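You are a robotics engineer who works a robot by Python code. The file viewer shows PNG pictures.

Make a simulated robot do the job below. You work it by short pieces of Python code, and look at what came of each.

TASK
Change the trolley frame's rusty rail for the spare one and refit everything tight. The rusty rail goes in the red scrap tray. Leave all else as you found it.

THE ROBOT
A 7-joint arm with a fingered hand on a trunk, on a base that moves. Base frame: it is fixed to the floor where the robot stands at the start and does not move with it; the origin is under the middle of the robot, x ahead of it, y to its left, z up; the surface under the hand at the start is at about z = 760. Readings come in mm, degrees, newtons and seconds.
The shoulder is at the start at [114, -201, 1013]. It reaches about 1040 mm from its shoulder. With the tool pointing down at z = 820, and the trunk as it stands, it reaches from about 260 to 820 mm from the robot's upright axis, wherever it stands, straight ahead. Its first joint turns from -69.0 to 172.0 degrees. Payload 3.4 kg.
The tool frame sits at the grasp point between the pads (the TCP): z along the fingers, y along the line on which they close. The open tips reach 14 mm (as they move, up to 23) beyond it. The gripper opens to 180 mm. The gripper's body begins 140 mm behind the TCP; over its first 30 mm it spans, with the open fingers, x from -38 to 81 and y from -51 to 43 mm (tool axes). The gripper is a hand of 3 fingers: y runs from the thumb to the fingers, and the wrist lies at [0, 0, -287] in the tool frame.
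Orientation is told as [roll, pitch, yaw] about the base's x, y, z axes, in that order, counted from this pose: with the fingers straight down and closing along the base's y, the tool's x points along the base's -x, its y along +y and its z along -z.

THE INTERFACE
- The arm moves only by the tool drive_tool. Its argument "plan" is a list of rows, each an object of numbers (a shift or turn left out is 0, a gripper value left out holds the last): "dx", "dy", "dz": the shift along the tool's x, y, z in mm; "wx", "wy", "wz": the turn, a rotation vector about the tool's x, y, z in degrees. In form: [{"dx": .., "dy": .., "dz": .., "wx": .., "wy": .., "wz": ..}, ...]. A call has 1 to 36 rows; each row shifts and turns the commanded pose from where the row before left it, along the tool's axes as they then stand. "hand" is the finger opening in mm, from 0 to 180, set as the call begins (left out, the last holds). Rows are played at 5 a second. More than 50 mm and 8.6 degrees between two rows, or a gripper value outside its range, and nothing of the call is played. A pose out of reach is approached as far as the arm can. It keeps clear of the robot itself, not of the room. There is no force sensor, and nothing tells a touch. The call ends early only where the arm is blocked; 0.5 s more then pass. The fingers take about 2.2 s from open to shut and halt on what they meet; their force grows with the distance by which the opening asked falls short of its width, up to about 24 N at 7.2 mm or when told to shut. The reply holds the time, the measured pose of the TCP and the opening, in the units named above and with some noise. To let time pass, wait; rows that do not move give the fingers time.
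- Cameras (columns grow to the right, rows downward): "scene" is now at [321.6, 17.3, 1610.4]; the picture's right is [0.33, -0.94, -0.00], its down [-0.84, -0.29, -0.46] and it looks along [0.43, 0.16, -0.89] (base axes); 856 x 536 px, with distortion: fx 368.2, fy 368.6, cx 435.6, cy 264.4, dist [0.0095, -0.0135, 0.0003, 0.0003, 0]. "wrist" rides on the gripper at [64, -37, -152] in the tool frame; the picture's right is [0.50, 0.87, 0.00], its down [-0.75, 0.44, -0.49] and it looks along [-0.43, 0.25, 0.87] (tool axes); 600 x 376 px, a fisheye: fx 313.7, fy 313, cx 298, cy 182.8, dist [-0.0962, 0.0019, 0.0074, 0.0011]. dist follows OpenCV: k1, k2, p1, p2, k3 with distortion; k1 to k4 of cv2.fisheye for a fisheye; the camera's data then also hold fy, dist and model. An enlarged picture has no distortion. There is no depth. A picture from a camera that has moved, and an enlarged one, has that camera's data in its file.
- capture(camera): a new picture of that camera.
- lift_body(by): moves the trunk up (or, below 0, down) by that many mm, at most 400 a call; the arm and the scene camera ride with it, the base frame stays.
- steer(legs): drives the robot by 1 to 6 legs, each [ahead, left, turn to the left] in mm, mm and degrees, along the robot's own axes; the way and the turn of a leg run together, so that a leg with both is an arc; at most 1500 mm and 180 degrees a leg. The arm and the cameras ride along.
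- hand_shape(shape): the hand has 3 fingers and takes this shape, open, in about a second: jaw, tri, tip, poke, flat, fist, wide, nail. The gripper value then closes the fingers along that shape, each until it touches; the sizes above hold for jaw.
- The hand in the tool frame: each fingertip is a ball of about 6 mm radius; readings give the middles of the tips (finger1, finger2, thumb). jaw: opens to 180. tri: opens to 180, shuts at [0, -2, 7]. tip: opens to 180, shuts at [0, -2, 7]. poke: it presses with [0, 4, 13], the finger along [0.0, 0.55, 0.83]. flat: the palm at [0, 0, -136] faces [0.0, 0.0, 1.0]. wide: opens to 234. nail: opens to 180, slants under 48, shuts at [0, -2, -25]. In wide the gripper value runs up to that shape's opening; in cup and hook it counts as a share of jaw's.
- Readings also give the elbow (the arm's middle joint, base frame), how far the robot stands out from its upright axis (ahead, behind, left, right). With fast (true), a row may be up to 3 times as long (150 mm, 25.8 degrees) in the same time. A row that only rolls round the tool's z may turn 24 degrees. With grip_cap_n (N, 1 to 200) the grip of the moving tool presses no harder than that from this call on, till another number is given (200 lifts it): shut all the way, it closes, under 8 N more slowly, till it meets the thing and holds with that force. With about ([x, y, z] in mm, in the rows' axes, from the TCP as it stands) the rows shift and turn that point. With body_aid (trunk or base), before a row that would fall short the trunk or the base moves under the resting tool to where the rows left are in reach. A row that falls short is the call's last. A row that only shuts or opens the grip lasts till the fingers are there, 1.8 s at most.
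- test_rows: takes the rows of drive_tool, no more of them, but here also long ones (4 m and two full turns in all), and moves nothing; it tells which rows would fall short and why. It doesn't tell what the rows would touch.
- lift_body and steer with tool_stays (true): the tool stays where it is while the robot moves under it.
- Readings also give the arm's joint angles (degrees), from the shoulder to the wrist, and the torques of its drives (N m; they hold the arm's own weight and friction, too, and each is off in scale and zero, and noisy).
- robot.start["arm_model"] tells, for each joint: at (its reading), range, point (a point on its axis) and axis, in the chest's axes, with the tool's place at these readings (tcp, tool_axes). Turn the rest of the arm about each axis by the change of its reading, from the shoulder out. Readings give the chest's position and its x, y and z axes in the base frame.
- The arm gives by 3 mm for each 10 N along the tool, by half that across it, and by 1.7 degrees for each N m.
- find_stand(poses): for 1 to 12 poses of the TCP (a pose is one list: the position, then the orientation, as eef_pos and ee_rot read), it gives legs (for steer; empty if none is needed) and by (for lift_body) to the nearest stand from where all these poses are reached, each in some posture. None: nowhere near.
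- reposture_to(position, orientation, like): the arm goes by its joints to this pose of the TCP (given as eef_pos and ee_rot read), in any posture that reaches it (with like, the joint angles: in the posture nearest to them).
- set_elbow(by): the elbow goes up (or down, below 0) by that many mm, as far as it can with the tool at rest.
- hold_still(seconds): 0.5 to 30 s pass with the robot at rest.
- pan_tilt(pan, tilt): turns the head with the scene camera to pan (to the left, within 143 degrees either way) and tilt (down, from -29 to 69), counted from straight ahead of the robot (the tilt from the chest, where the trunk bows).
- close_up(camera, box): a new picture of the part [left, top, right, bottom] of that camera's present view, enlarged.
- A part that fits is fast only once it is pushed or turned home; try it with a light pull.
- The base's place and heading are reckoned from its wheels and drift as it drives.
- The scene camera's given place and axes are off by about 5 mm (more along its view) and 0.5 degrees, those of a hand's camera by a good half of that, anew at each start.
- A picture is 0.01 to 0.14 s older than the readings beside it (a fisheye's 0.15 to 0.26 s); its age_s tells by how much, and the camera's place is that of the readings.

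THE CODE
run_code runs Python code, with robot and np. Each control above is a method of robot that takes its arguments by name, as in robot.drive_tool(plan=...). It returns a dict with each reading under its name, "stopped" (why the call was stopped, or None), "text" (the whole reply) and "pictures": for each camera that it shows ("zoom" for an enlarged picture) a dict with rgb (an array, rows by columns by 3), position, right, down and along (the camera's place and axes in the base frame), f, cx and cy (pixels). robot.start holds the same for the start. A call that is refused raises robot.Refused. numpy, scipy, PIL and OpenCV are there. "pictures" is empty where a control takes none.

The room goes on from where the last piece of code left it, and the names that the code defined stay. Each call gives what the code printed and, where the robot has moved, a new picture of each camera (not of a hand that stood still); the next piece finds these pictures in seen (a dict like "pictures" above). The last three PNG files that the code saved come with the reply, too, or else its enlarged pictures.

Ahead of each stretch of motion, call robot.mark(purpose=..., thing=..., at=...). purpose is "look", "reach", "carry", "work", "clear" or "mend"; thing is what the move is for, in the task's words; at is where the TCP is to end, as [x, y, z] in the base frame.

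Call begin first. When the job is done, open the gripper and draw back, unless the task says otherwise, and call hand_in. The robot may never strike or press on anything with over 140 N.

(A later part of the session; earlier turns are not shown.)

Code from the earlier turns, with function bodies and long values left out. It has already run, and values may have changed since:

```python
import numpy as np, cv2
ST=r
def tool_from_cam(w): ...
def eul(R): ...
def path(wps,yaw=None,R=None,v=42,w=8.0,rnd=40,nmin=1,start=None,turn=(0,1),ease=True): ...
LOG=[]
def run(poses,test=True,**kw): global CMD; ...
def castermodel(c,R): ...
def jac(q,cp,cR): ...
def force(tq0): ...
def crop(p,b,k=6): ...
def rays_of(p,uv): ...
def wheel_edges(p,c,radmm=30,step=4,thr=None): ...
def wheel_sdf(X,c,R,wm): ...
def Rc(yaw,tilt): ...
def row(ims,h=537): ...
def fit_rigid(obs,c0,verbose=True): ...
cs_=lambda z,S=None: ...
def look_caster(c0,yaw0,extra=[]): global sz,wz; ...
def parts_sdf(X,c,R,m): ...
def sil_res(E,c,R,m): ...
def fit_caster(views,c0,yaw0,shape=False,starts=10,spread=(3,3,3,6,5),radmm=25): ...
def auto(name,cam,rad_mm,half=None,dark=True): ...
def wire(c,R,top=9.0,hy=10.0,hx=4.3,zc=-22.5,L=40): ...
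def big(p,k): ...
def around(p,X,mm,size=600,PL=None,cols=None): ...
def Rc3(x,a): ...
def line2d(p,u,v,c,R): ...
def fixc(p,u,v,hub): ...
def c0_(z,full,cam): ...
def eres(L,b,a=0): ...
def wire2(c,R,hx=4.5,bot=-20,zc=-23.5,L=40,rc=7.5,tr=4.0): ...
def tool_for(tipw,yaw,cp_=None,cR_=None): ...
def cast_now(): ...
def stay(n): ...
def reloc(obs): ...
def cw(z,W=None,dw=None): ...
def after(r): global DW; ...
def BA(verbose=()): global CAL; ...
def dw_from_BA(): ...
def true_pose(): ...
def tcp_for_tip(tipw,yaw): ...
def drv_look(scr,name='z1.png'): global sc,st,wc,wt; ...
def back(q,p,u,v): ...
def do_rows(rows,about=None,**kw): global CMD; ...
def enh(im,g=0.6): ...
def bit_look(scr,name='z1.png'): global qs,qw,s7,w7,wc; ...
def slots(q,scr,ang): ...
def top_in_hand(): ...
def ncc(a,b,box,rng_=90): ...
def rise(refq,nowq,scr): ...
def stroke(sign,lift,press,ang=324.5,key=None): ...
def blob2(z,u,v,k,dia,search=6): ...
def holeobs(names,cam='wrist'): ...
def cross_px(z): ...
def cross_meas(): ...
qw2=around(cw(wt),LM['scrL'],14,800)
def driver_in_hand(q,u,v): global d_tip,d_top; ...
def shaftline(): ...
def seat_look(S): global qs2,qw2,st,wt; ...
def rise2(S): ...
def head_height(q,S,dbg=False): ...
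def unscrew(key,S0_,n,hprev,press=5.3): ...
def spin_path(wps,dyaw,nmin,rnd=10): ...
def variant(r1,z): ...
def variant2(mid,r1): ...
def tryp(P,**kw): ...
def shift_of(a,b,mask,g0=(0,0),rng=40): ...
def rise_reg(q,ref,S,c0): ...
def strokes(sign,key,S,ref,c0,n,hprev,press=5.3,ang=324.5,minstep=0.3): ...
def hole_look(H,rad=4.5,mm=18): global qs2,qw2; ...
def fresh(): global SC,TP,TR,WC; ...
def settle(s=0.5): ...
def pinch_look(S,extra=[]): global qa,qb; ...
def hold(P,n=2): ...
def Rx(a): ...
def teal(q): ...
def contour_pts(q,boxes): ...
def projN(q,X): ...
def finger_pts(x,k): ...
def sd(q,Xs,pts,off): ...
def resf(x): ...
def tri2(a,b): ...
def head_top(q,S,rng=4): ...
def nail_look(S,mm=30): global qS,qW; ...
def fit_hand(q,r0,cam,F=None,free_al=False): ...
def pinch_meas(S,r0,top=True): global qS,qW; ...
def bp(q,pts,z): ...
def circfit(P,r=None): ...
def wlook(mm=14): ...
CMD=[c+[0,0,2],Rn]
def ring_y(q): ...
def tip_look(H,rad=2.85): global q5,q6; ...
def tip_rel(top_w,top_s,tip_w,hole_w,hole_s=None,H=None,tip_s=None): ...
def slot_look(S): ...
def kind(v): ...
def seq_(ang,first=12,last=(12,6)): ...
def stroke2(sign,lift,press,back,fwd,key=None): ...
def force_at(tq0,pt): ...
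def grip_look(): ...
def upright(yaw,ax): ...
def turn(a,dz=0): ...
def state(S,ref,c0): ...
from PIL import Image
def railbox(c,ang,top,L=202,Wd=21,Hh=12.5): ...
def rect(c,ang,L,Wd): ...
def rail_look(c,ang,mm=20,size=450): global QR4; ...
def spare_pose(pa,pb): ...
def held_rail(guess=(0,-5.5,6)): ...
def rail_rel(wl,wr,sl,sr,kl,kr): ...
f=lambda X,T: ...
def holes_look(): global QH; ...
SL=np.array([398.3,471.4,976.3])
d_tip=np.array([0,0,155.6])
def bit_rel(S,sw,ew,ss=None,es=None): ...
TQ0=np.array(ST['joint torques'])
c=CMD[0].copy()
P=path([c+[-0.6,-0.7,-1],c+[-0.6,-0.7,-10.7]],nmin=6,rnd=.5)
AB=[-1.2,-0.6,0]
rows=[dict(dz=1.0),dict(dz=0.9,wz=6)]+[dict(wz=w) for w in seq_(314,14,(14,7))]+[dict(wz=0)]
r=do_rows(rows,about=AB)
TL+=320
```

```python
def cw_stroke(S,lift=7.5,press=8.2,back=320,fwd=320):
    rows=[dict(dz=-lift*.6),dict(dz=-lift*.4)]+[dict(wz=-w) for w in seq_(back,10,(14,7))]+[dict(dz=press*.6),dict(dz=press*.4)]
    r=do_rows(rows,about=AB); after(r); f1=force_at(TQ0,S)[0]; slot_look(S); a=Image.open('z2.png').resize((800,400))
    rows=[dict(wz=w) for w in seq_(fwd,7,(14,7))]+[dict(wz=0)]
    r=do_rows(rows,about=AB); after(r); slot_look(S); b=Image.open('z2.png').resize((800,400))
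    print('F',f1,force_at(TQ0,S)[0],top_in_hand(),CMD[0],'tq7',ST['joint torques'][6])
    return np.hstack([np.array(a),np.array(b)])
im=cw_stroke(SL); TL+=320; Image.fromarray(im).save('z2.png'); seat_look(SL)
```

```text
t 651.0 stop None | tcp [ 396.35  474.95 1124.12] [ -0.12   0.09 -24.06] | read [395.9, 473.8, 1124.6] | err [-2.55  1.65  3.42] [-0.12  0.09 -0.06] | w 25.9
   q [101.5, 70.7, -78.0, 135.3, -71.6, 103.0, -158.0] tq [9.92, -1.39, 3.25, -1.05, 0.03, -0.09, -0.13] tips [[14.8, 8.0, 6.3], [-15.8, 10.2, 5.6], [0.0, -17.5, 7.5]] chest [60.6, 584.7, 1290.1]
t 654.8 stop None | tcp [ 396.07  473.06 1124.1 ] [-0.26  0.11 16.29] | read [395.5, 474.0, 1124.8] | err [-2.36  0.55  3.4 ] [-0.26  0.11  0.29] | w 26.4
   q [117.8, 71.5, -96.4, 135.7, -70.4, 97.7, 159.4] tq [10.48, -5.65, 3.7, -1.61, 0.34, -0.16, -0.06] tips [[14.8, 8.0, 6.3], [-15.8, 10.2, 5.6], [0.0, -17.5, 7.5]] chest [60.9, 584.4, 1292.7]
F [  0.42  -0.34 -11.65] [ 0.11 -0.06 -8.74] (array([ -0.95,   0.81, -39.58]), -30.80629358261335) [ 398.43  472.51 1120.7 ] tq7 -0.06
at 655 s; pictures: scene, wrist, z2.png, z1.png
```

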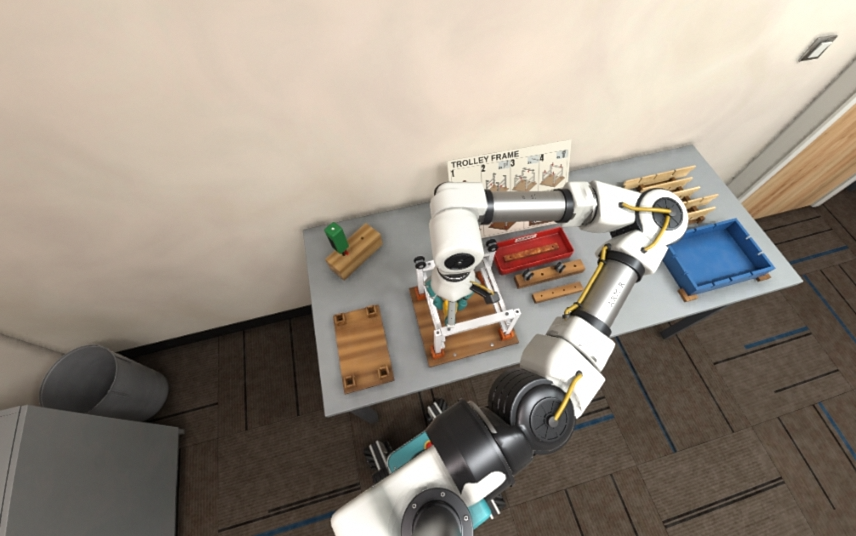

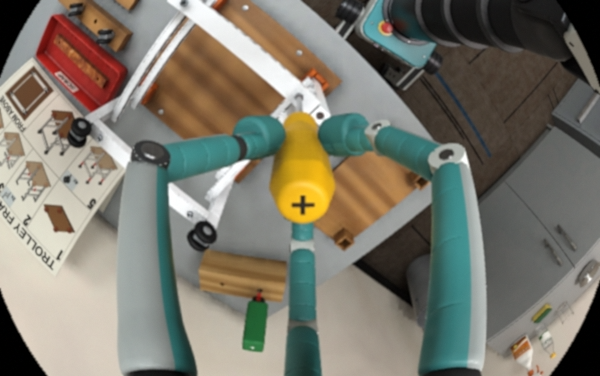

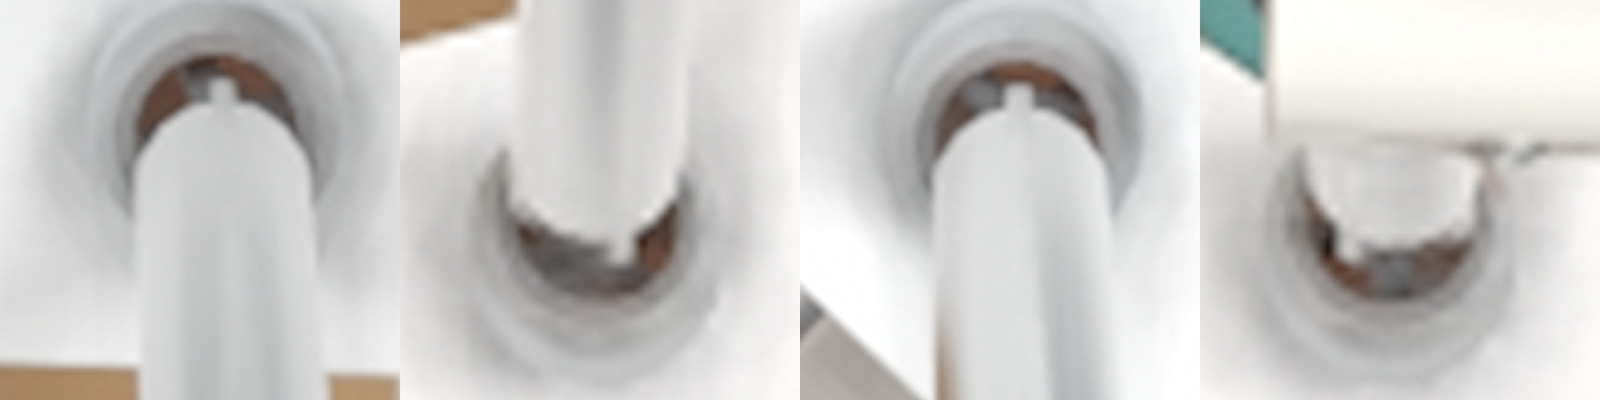

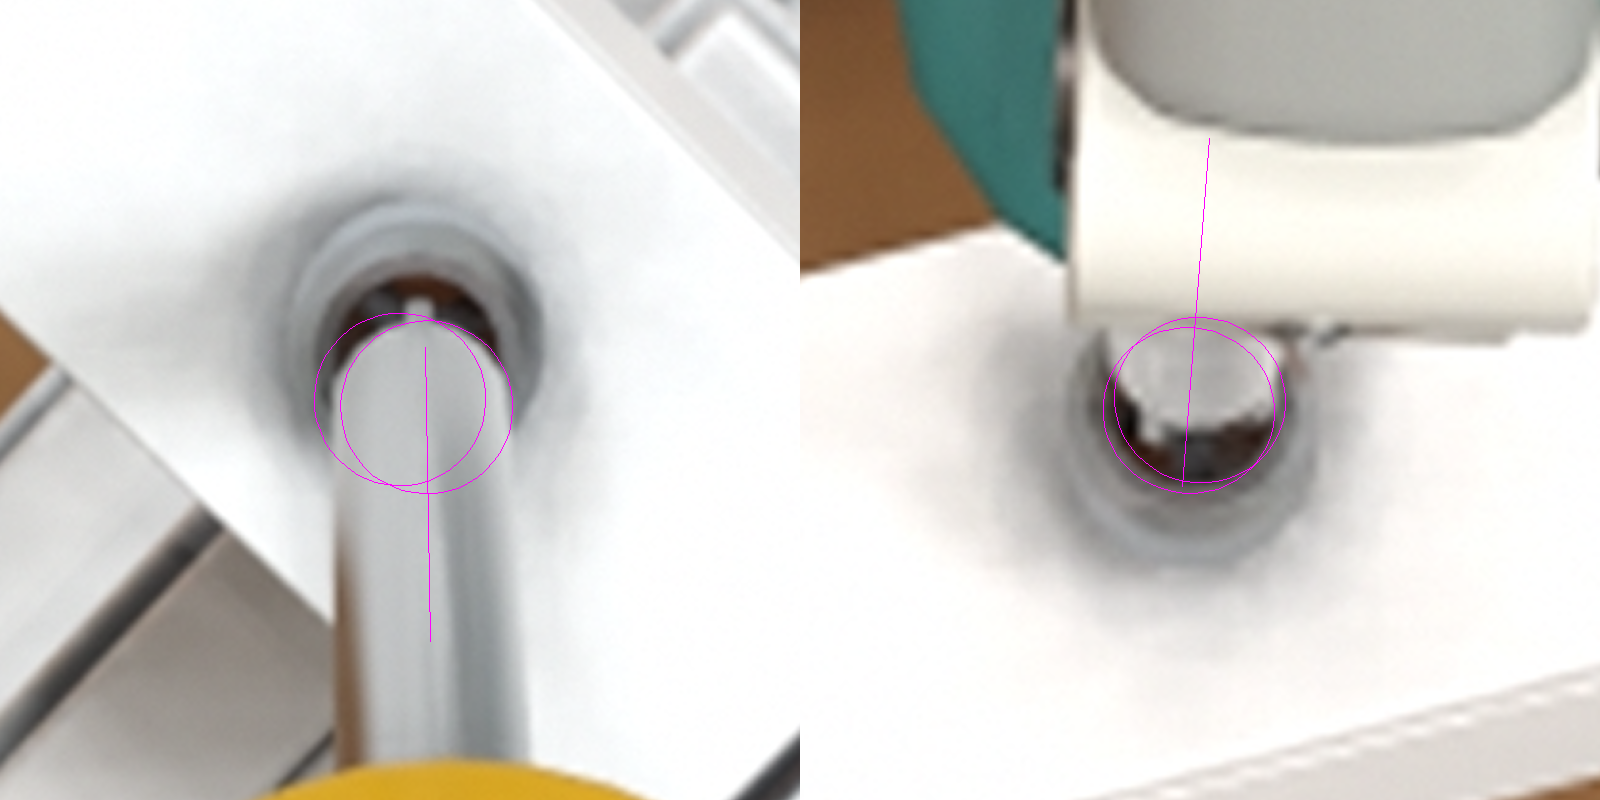

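```python
for l in LOG:
    if 50<l[0]<215: print(l[0],'TP',l[1].round(1),'yaw %.1f'%eul(l[2])[2],'dz %.1f'%(l[1][2]-l[4][2]),'q7',l[5][6],'tq7',l[6][6])
grip_look()
```

```text
51.5 TP [817.4 678.6 916.9] yaw 131.7 dz 0.9 q7 -5.9 tq7 -0.1
53.5 TP [816.7 678.6 916.6] yaw 131.8 dz 0.6 q7 -6.0 tq7 -0.09
55.7 TP [ 818.4  680.8 1003.3] yaw 131.8 dz 2.3 q7 -7.2 tq7 -0.07
60.8 TP [ 396.7  478.5 1138.3] yaw 5.9 dz 0.9 q7 168.9 tq7 -0.14
62.5 TP [ 392.8  472.8 1123. ] yaw 5.8 dz -1.3 q7 169.2 tq7 -0.04
64.6 TP [ 394.9  471.1 1123. ] yaw 45.6 dz 2.7 q7 129.7 tq7 -0.08
67.9 TP [ 394.7  475.3 1121.8] yaw -29.8 dz 1.5 q7 -148.6 tq7 -0.09
72.0 TP [ 392.1  472.7 1121.5] yaw 10.2 dz 6.1 q7 165.0 tq7 -0.15
73.1 TP [ 394.1  473.5 1122.2] yaw 4.3 dz 6.8 q7 170.4 tq7 -0.07
74.9 TP [ 393.9  472.8 1121.5] yaw 33.9 dz 6.1 q7 141.1 tq7 -0.14
76.8 TP [ 400.4  468.4 1121.7] yaw 139.1 dz 6.4 q7 36.7 tq7 -0.13
79.4 TP [ 394.3  475.3 1120.2] yaw -24.8 dz 4.9 q7 -153.9 tq7 -0.13
84.5 TP [ 394.3  470.4 1121.2] yaw 43.6 dz 4.1 q7 131.0 tq7 -0.14
87.8 TP [ 394.6  474.2 1122.1] yaw -22.1 dz 5.0 q7 -156.7 tq7 -0.13
95.6 TP [ 394.1  474.7 1123.1] yaw -22.2 dz 4.3 q7 -156.6 tq7 -0.12
103.3 TP [ 396.2  475.2 1119.2] yaw -21.7 dz -0.4 q7 -157.6 tq7 -0.14
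104.6 TP [ 392.   466.  1129.8] yaw -21.8 dz 0.2 q7 -158.0 tq7 -0.15
106.4 TP [ 395.8  472.1 1123.2] yaw -21.8 dz 3.0 q7 -158.0 tq7 -0.14
114.3 TP [ 396.5  472.5 1123.5] yaw -21.9 dz 3.8 q7 -158.4 tq7 -0.14
118.3 TP [ 399.1  469.2 1123.7] yaw 38.1 dz 0.5 q7 135.6 tq7 -0.06
122.2 TP [ 396.5  473.5 1122.4] yaw -21.7 dz 4.6 q7 -158.9 tq7 -0.15
130.0 TP [ 396.9  473.2 1123.2] yaw -21.9 dz 5.5 q7 -158.7 tq7 -0.12
137.9 TP [ 396.9  473.2 1123.1] yaw -21.9 dz 5.2 q7 -158.9 tq7 -0.09
145.7 TP [ 397.4  471.2 1124.1] yaw -22.3 dz 6.3 q7 -158.9 tq7 -0.12
147.2 TP [ 395.6  471.7 1142.3] yaw -21.7 dz 0.5 q7 -158.8 tq7 -0.04
149.2 TP [ 397.6  471.8 1141.6] yaw -21.6 dz -0.2 q7 -161.5 tq7 -0.08
154.0 TP [ 403.2  307.6 1131.5] yaw -32.9 dz 0.7 q7 173.7 tq7 -0.14
155.1 TP [ 406.2  307.3 1125.7] yaw -26.2 dz -0.1 q7 165.7 tq7 -0.13
156.2 TP [ 407.1  307.5 1119.7] yaw -26.2 dz 4.4 q7 165.1 tq7 -0.1
160.0 TP [ 404.8  310.6 1119.2] yaw -61.8 dz 5.1 q7 -156.8 tq7 -0.11
167.8 TP [ 406.5  310.9 1119.2] yaw -62.3 dz 4.8 q7 -156.7 tq7 -0.14
175.5 TP [ 405.8  310.9 1121. ] yaw -62.0 dz 6.5 q7 -157.1 tq7 -0.12
183.3 TP [ 405.4  310.6 1120.8] yaw -62.1 dz 5.7 q7 -156.7 tq7 -0.13
191.0 TP [ 406.6  309.5 1122. ] yaw -62.0 dz 6.3 q7 -157.0 tq7 -0.14
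198.9 TP [ 405.9  310.6 1121.2] yaw -62.0 dz 4.9 q7 -157.1 tq7 -0.16
204.7 TP [ 405.7  310.7 1121.3] yaw -61.8 dz 4.8 q7 -157.0 tq7 -0.13
206.2 TP [ 408.6  311.6 1148.8] yaw -61.5 dz 0.4 q7 -155.5 tq7 -0.05
211.3 TP [822.2 684.6 986.4] yaw 131.8 dz -3.5 q7 -10.6 tq7 -0.13
213.5 TP [820.2 681.3 915.4] yaw 131.9 dz 0.1 q7 -11.3 tq7 -0.08
214.3 TP [819.7 681.1 911.2] yaw 131.9 dz -0.7 q7 -11.2 tq7 -0.05
at 655 s; pictures: z1.png
```

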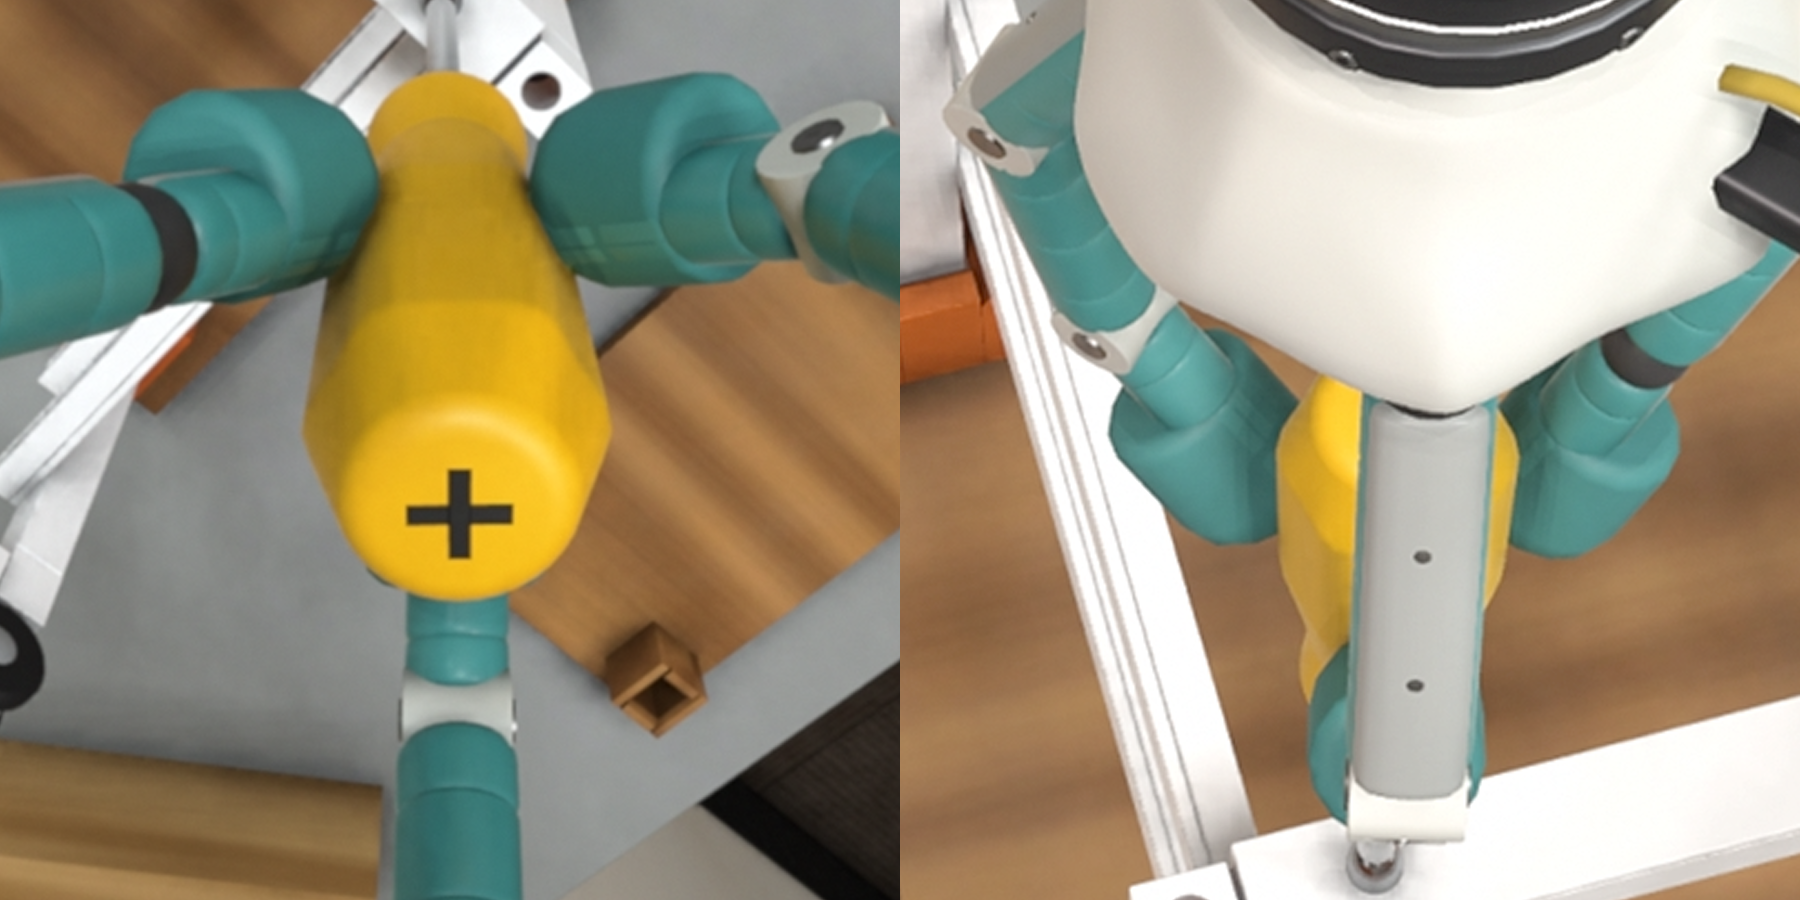

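```python
r=do_rows([dict(dz=0.3),dict(dz=0.3)],hand=20.5); after(r)
print('F',force_at(TQ0,SL),top_in_hand()); seat_look(SL)
```

```text
t 655.7 stop None | tcp [ 396.46  473.97 1122.47] [-0.1   0.05 16.13] | read [395.1, 471.8, 1123.4] | err [-1.98  1.46  2.37] [-0.1   0.05  0.13] | w 26.9
   q [117.8, 71.6, -96.4, 135.7, -70.5, 97.6, 159.6] tq [10.14, -5.54, 4.03, -0.9, 0.3, -0.19, -0.02] tips [[14.8, 8.0, 6.3], [-15.8, 10.2, 5.6], [-0.5, -16.0, 5.8]] chest [60.9, 584.3, 1292.7]
F (array([ 0.08,  0.  , -9.28]), array([0.9])) (array([ -1.2 ,   1.96, -39.86]), -30.799321762557806)
at 656 s; pictures: scene, wrist, z1.png
```

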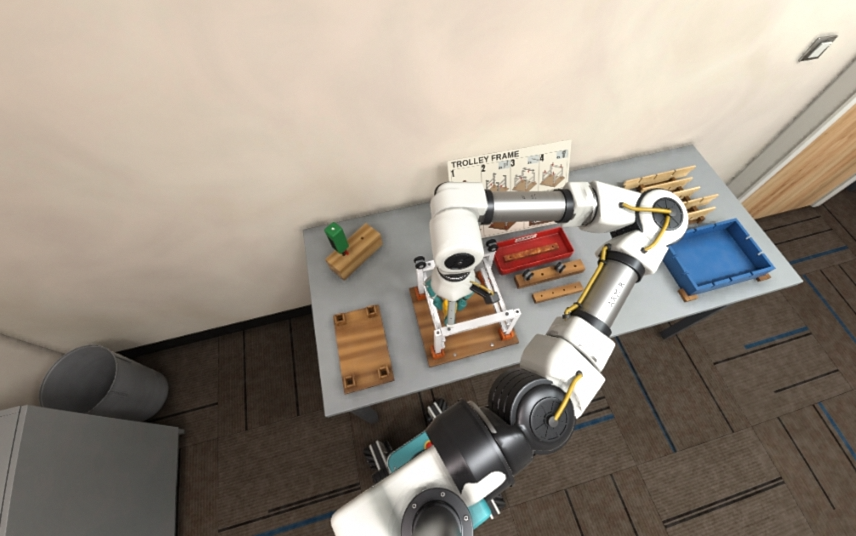

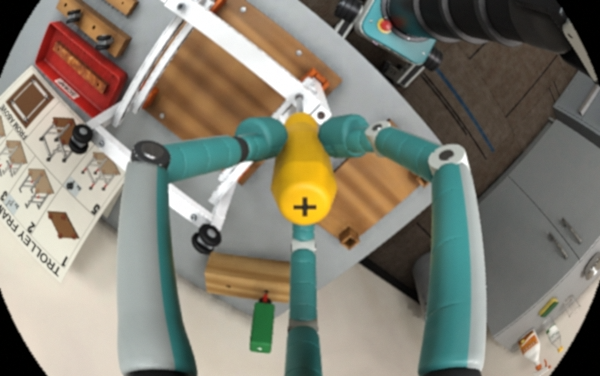

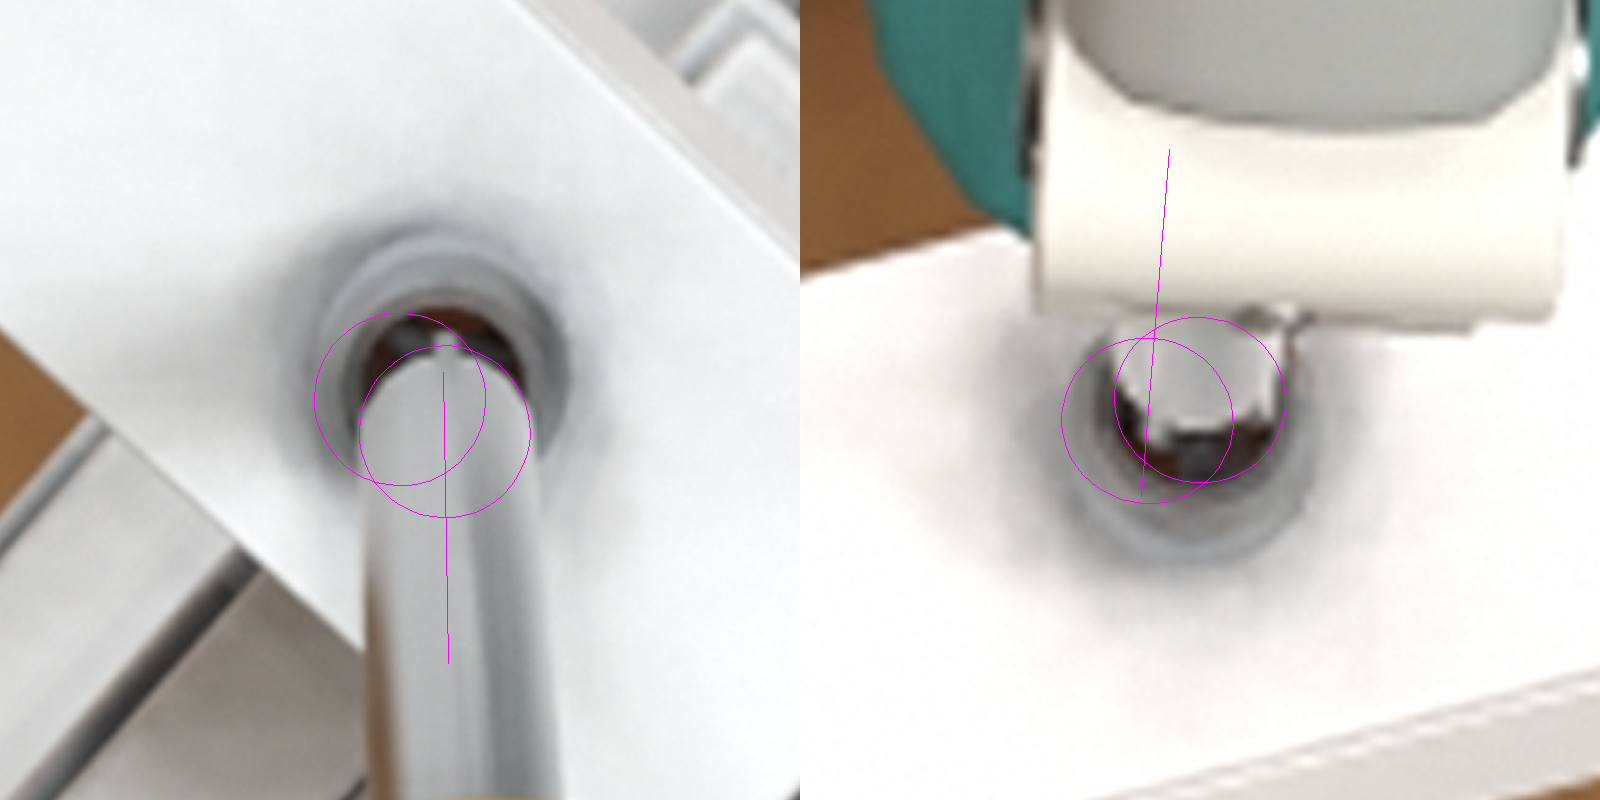

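```python
r=do_rows([dict(dz=-3.3),dict(dz=-2.2),dict(dz=0)]); after(r)
print('F',force_at(TQ0,SL),top_in_hand()); seat_look(SL)
```

```text
t 656.4 stop None | tcp [ 396.03  472.59 1125.76] [-0.21  0.18 15.88] | read [397.1, 471.8, 1125.8] | err [-2.4   0.08  0.16] [-0.21  0.18 -0.12] | w 26.8
   q [118.0, 71.6, -96.2, 135.7, -70.1, 97.9, 159.8] tq [13.01, -5.39, 6.05, -2.13, 1.03, -0.05, -0.03] tips [[13.1, 8.2, 6.1], [-15.8, 10.2, 5.6], [-0.5, -16.0, 5.8]] chest [61.4, 584.5, 1291.3]
F (array([-0.18, -0.24,  0.65]), array([0.67])) (array([ -1.37,   1.67, -39.41]), -30.33916873102968)
at 656 s; pictures: scene, wrist, z1.png
```

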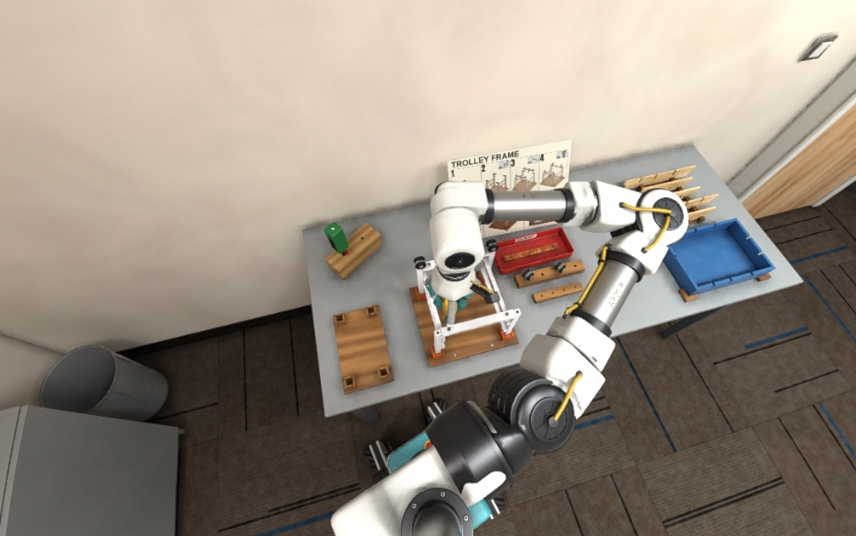

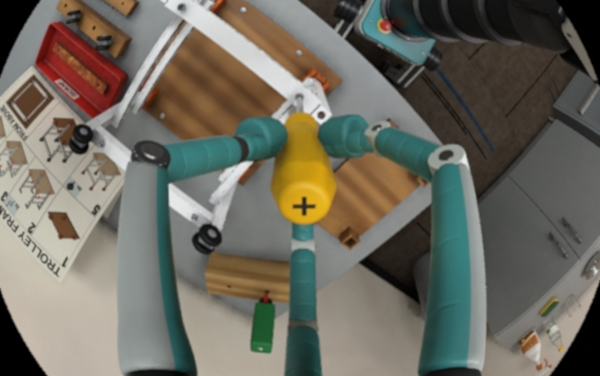

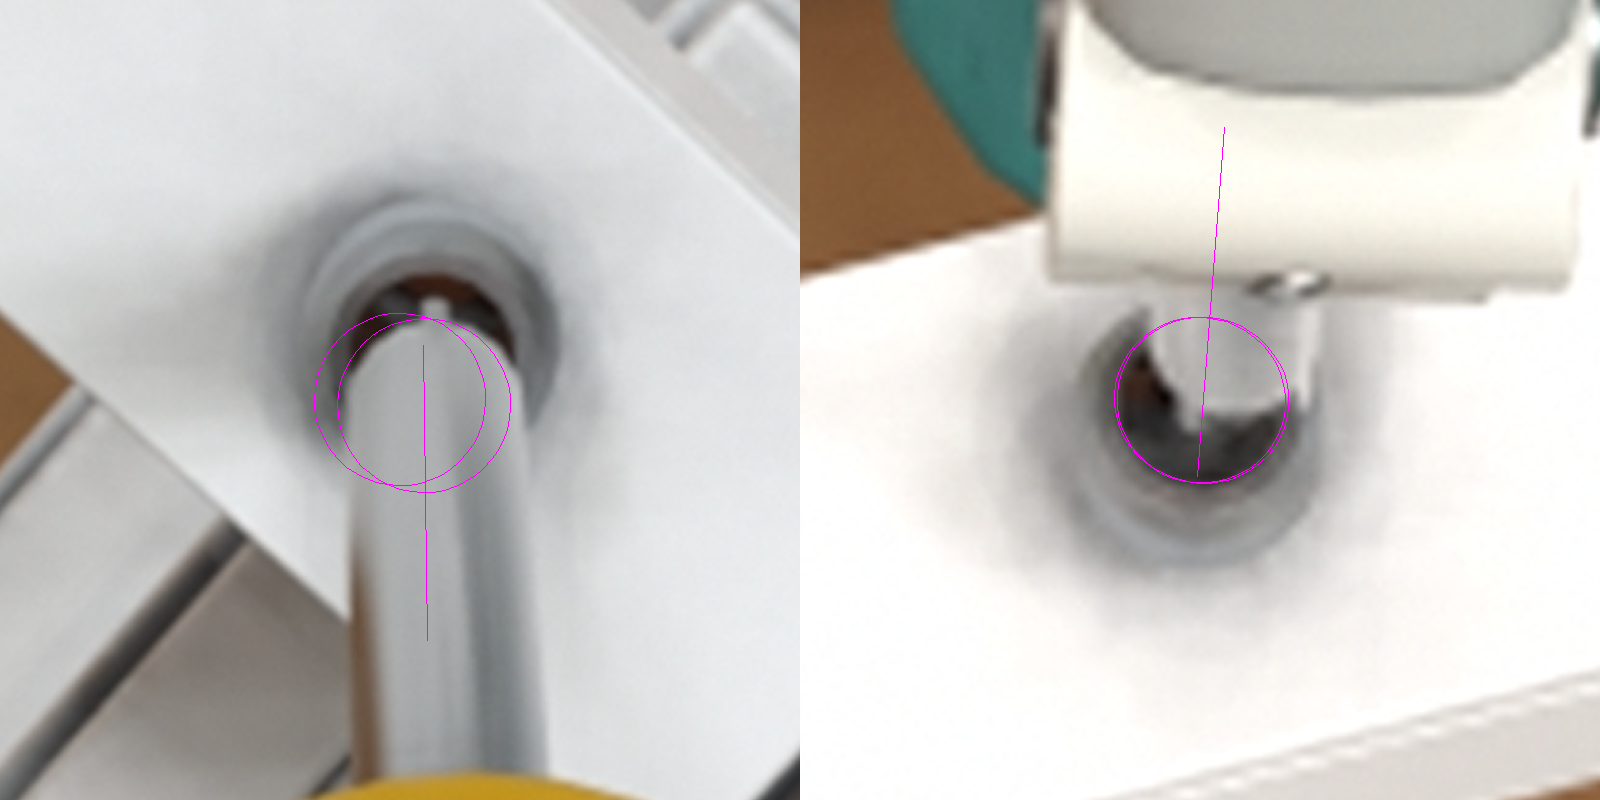

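```python
WC=robot.capture(camera='wrist')['pictures']['wrist']; TP,TR=tool_from_cam(WC); print(TP); seat_look(SL)
```

```text
[ 396.03  472.59 1125.76]
at 656 s; pictures: z1.png
```

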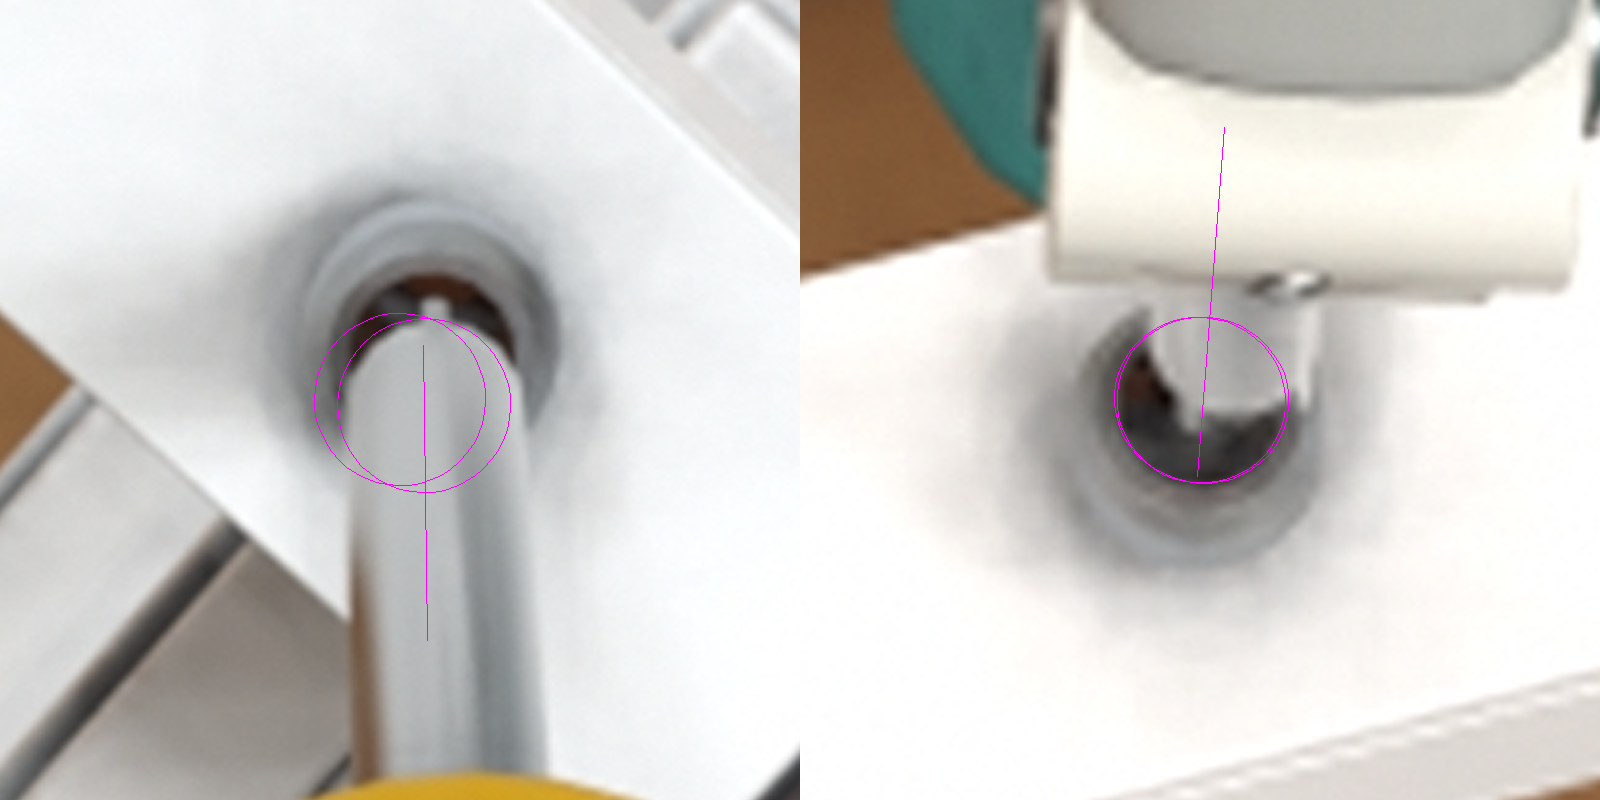

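```python
driver_in_hand(qw2,436,412)
AB=[float(d_tip[0])+0.3,float(d_tip[1])-0.5,0]; print(AB)
dl=CMD[1].T@np.array([0.2,0.9,0.])
rows=[dict(dx=float(dl[0]),dy=float(dl[1]),wz=-8)]+[dict(wz=-w) for w in seq_(312,16,(14,7))]+[dict(wz=0)]
r=do_rows(rows,about=AB); after(r); print('F',force_at(TQ0,SL),top_in_hand()); seat_look(SL)
```

```text
top [ -1.37   1.67 -39.4 ] tip [ -0.64  -0.84 151.6 ]
[-0.3436905575825388, -1.3416847774260328, 0]
t 660.2 stop None | tcp [ 397.61  473.72 1125.7 ] [ -0.08   0.14 -24.27] | read [396.3, 472.6, 1125.8] | err [-1.95  0.14  0.1 ] [-0.08  0.14 -0.27] | w 26.6
   q [100.4, 70.8, -77.0, 135.4, -71.8, 103.2, -157.9] tq [12.61, -2.08, 5.8, -1.9, 0.81, -0.22, -0.03] tips [[13.5, 8.0, 6.6], [-15.8, 10.2, 5.6], [-0.5, -16.0, 5.8]] chest [61.8, 585.0, 1292.5]
F (array([ 0.07,  0.08, -1.31]), array([0.2])) (array([ -1.39,   1.61, -39.23]), -30.51225000601485)
at 660 s; pictures: scene, wrist, z1.png
```

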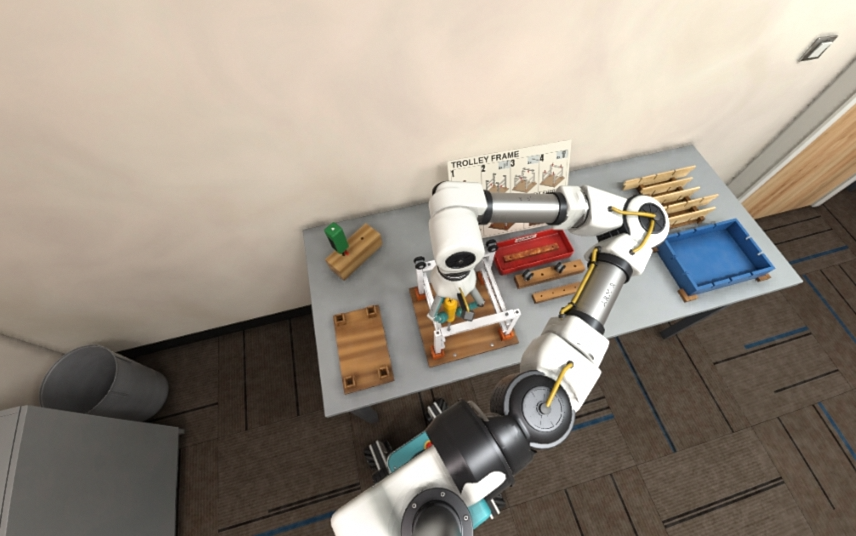

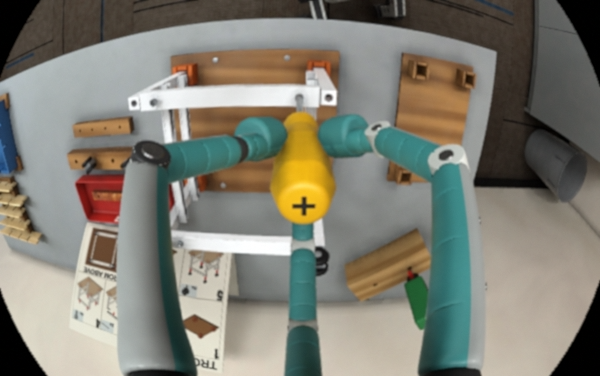

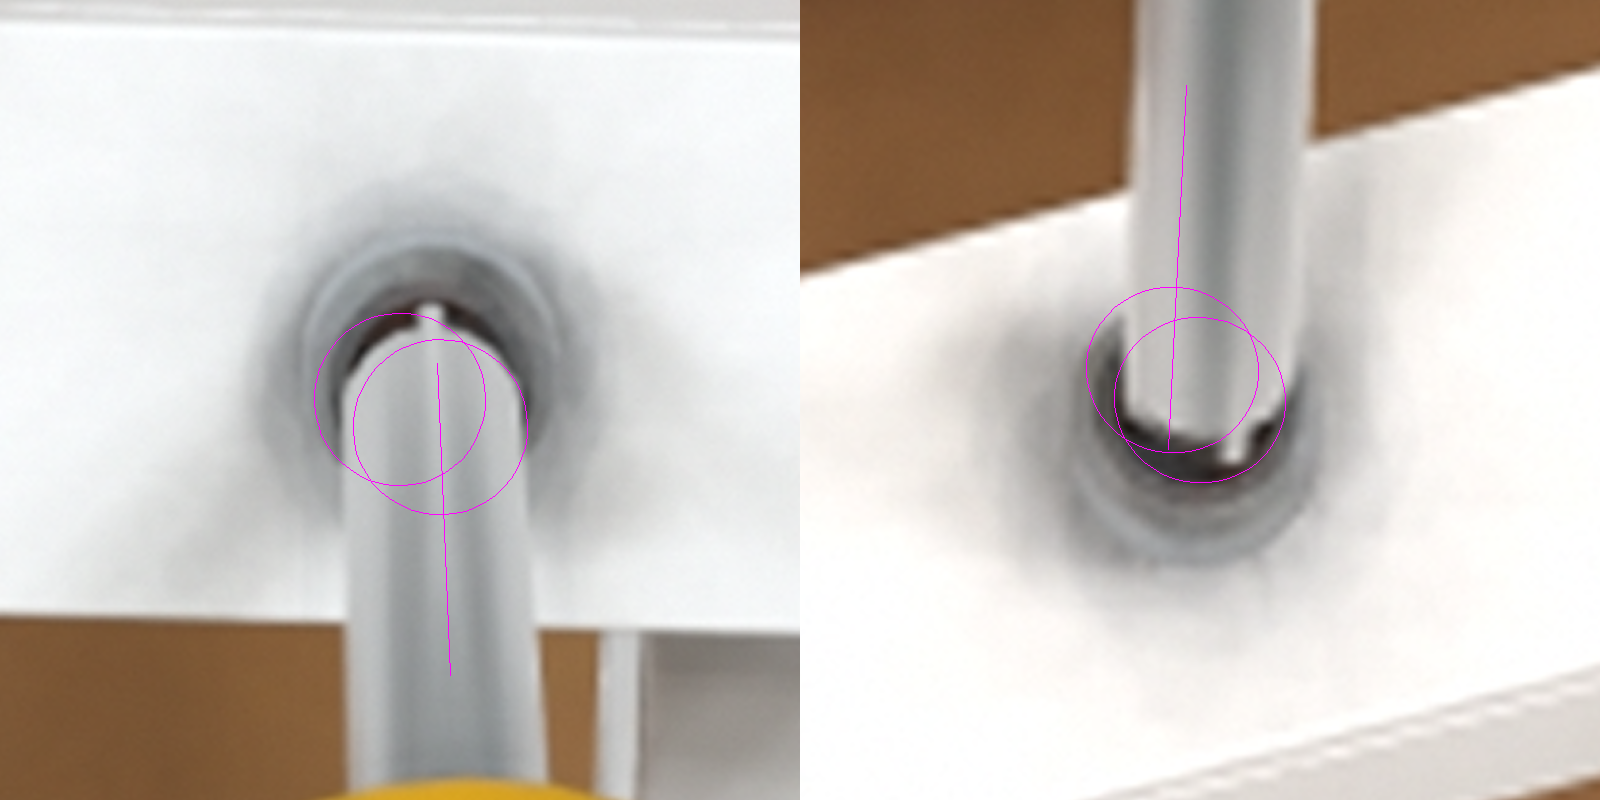

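```python
dl=CMD[1].T@np.array([0.8,0.2,0.])
rows=[dict(dx=float(dl[0]),dy=float(dl[1]),dz=2.0),dict(dz=2.8),dict(dz=1.6)]
r=do_rows(rows,about=AB); after(r); f1=force_at(TQ0,SL)[0]; slot_look(SL); a=np.array(Image.open('z2.png').resize((800,400)))
r=do_rows([dict(wz=w) for w in seq_(320,7,(14,7))]+[dict(wz=0)],about=AB); after(r); TL+=320
slot_look(SL); b=np.array(Image.open('z2.png').resize((800,400))); Image.fromarray(np.hstack([a,b])).save('z2.png')
print('F',f1,force_at(TQ0,SL)[0],top_in_hand(),CMD[0])
```

```text
t 661.1 stop None | tcp [ 399.32  475.44 1122.65] [ -0.09   0.17 -24.27] | read [397.2, 473.8, 1123.6] | err [-1.04  1.66  3.45] [-0.09  0.17 -0.27] | w 26.8
   q [99.9, 70.7, -77.1, 135.2, -72.3, 102.9, -158.0] tq [10.05, -1.32, 3.72, -0.54, 0.18, -0.26, -0.05] tips [[12.7, 8.3, 6.6], [-15.1, 10.0, 6.9], [-0.5, -16.0, 5.8]] chest [60.2, 584.5, 1292.4]
t 664.8 stop None | tcp [ 397.86  474.14 1121.57] [-0.02  0.02 16.16] | read [395.6, 474.0, 1122.7] | err [-1.57  0.53  2.37] [-0.02  0.02  0.16] | w 26.9
   q [118.3, 71.5, -96.7, 135.7, -70.4, 97.5, 159.5] tq [10.73, -4.98, 3.91, -1.2, 0.37, -0.26, -0.07] tips [[12.8, 7.8, 5.2], [-16.0, 9.9, 5.9], [-0.5, -16.0, 5.8]] chest [60.3, 584.9, 1290.1]
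F [  0.04   0.07 -11.02] [ 0.    0.16 -8.76] (array([ -1.94,   2.06, -39.84]), -30.65670901745552) [ 399.43  473.61 1119.2 ]
at 665 s; pictures: scene, wrist, z2.png
```

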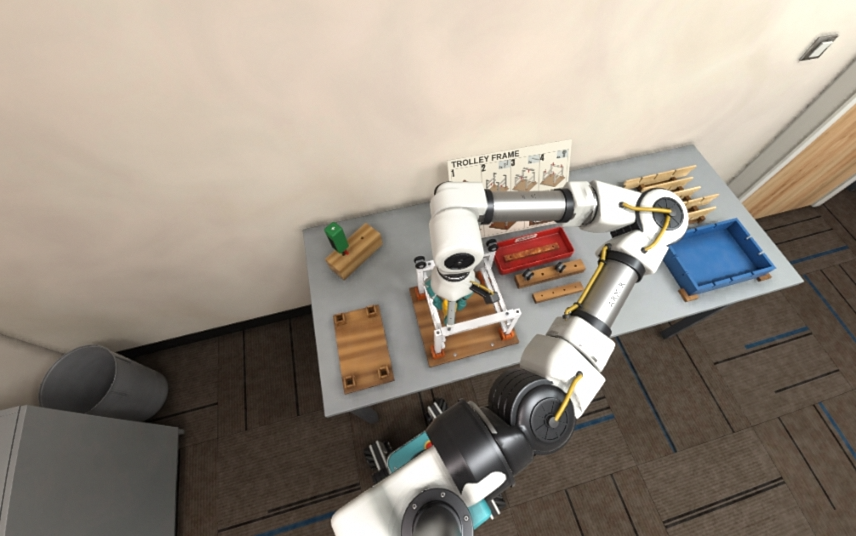

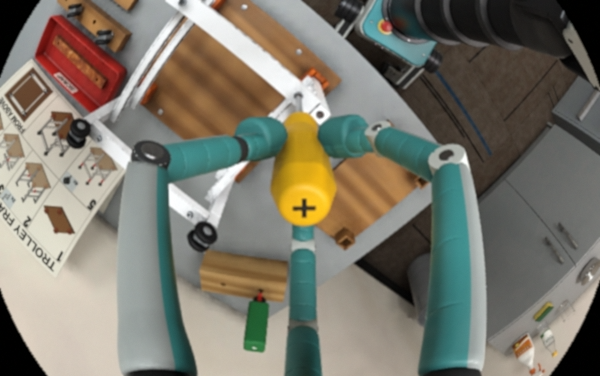

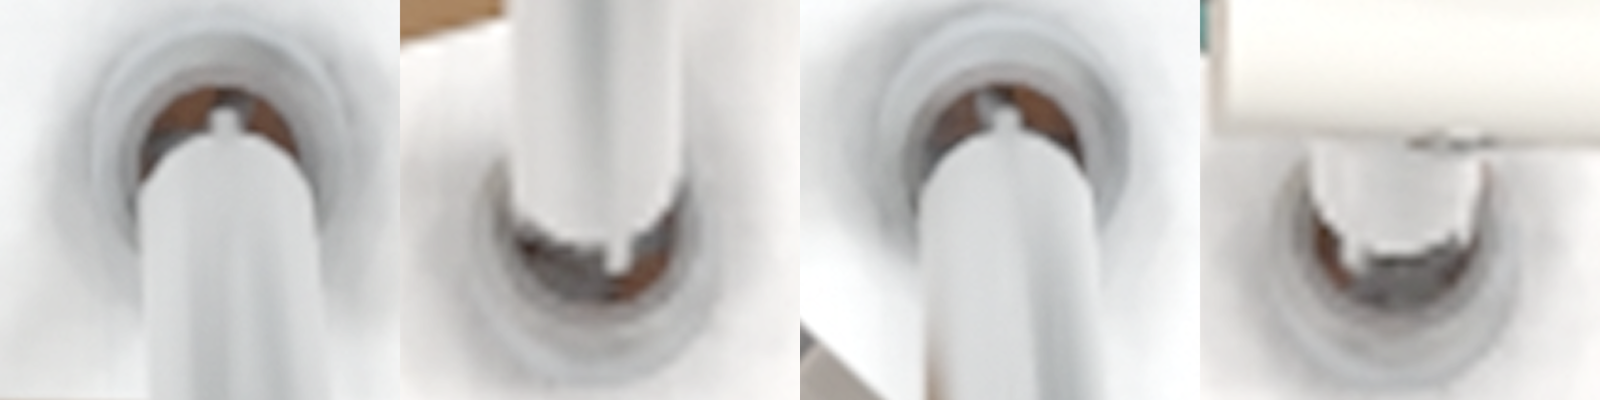

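```python
ims=[]
for i in range(2):
    ims.append(cw_stroke(SL,lift=5.6,press=6.4)); TL+=320
    if not -16<force_at(TQ0,SL)[0][2]<-5 or abs(ST['joint torques'][6]+.085)>.15: break
Image.fromarray(np.vstack(ims)).save('z2.png'); seat_look(SL)
```

```text
t 669.3 stop None | tcp [ 399.46  474.65 1121.88] [ -0.15   0.11 -23.95] | read [397.8, 474.3, 1125.3] | err [-0.91  0.87  3.48] [-0.15  0.11  0.05] | w 26.9
   q [102.2, 70.7, -78.6, 135.0, -71.5, 102.9, -158.5] tq [9.23, -1.61, 2.85, -0.74, -0.12, -0.27, -0.12] tips [[12.8, 7.8, 5.2], [-15.3, 9.9, 5.9], [-0.5, -16.0, 5.8]] chest [61.0, 585.2, 1287.9]
t 673.3 stop None | tcp [ 398.62  474.08 1122.66] [-0.2   0.1  16.01] | read [396.8, 473.8, 1122.5] | err [-0.81  0.47  4.26] [-0.2   0.1   0.01] | w 26.8
   q [117.1, 71.4, -95.4, 135.4, -70.4, 97.9, 159.7] tq [10.17, -5.49, 3.53, -0.91, 0.22, -0.3, -0.02] tips [[12.8, 7.8, 5.2], [-15.6, 9.2, 6.5], [-0.5, -16.0, 5.8]] chest [60.7, 585.5, 1290.0]
F [  0.33   0.07 -14.  ] [  0.02   0.25 -10.74] (array([ -1.54,  -0.32, -41.08]), -30.287402602041585) [ 399.43  473.61 1118.4 ] tq7 -0.02
t 677.8 stop None | tcp [ 398.14  473.86 1120.46] [ -0.14   0.22 -24.29] | read [397.4, 473.0, 1120.2] | err [-2.22  0.08  2.86] [-0.14  0.22 -0.29] | w 26.5
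   q [100.6, 70.9, -77.8, 135.4, -72.2, 102.7, -158.0] tq [11.21, -1.09, 4.87, -0.89, 0.58, -0.16, -0.1] tips [[12.8, 7.8, 5.2], [-15.6, 9.2, 6.5], [-0.5, -16.0, 5.8]] chest [61.8, 584.5, 1290.1]
t 681.8 stop None | tcp [ 397.83  474.2  1119.3 ] [-0.23  0.14 15.81] | read [396.4, 473.7, 1118.8] | err [-1.6   0.59  1.7 ] [-0.23  0.14 -0.19] | w 26.5
   q [113.0, 71.4, -92.7, 135.9, -71.9, 98.1, 160.6] tq [11.49, -3.74, 5.02, -1.32, 0.68, -0.15, -0.08] tips [[12.8, 7.8, 5.2], [-15.6, 9.2, 6.5], [-0.5, -16.0, 5.8]] chest [60.2, 586.3, 1293.9]
F [-0.13 -0.1  -6.05] [-0.17 -0.07 -4.72] (array([ -2.06,  -0.88, -40.42]), -30.008256681571485) [ 399.43  473.61 1117.6 ] tq7 -0.08
at 682 s; pictures: scene, wrist, z2.png, z1.png
```

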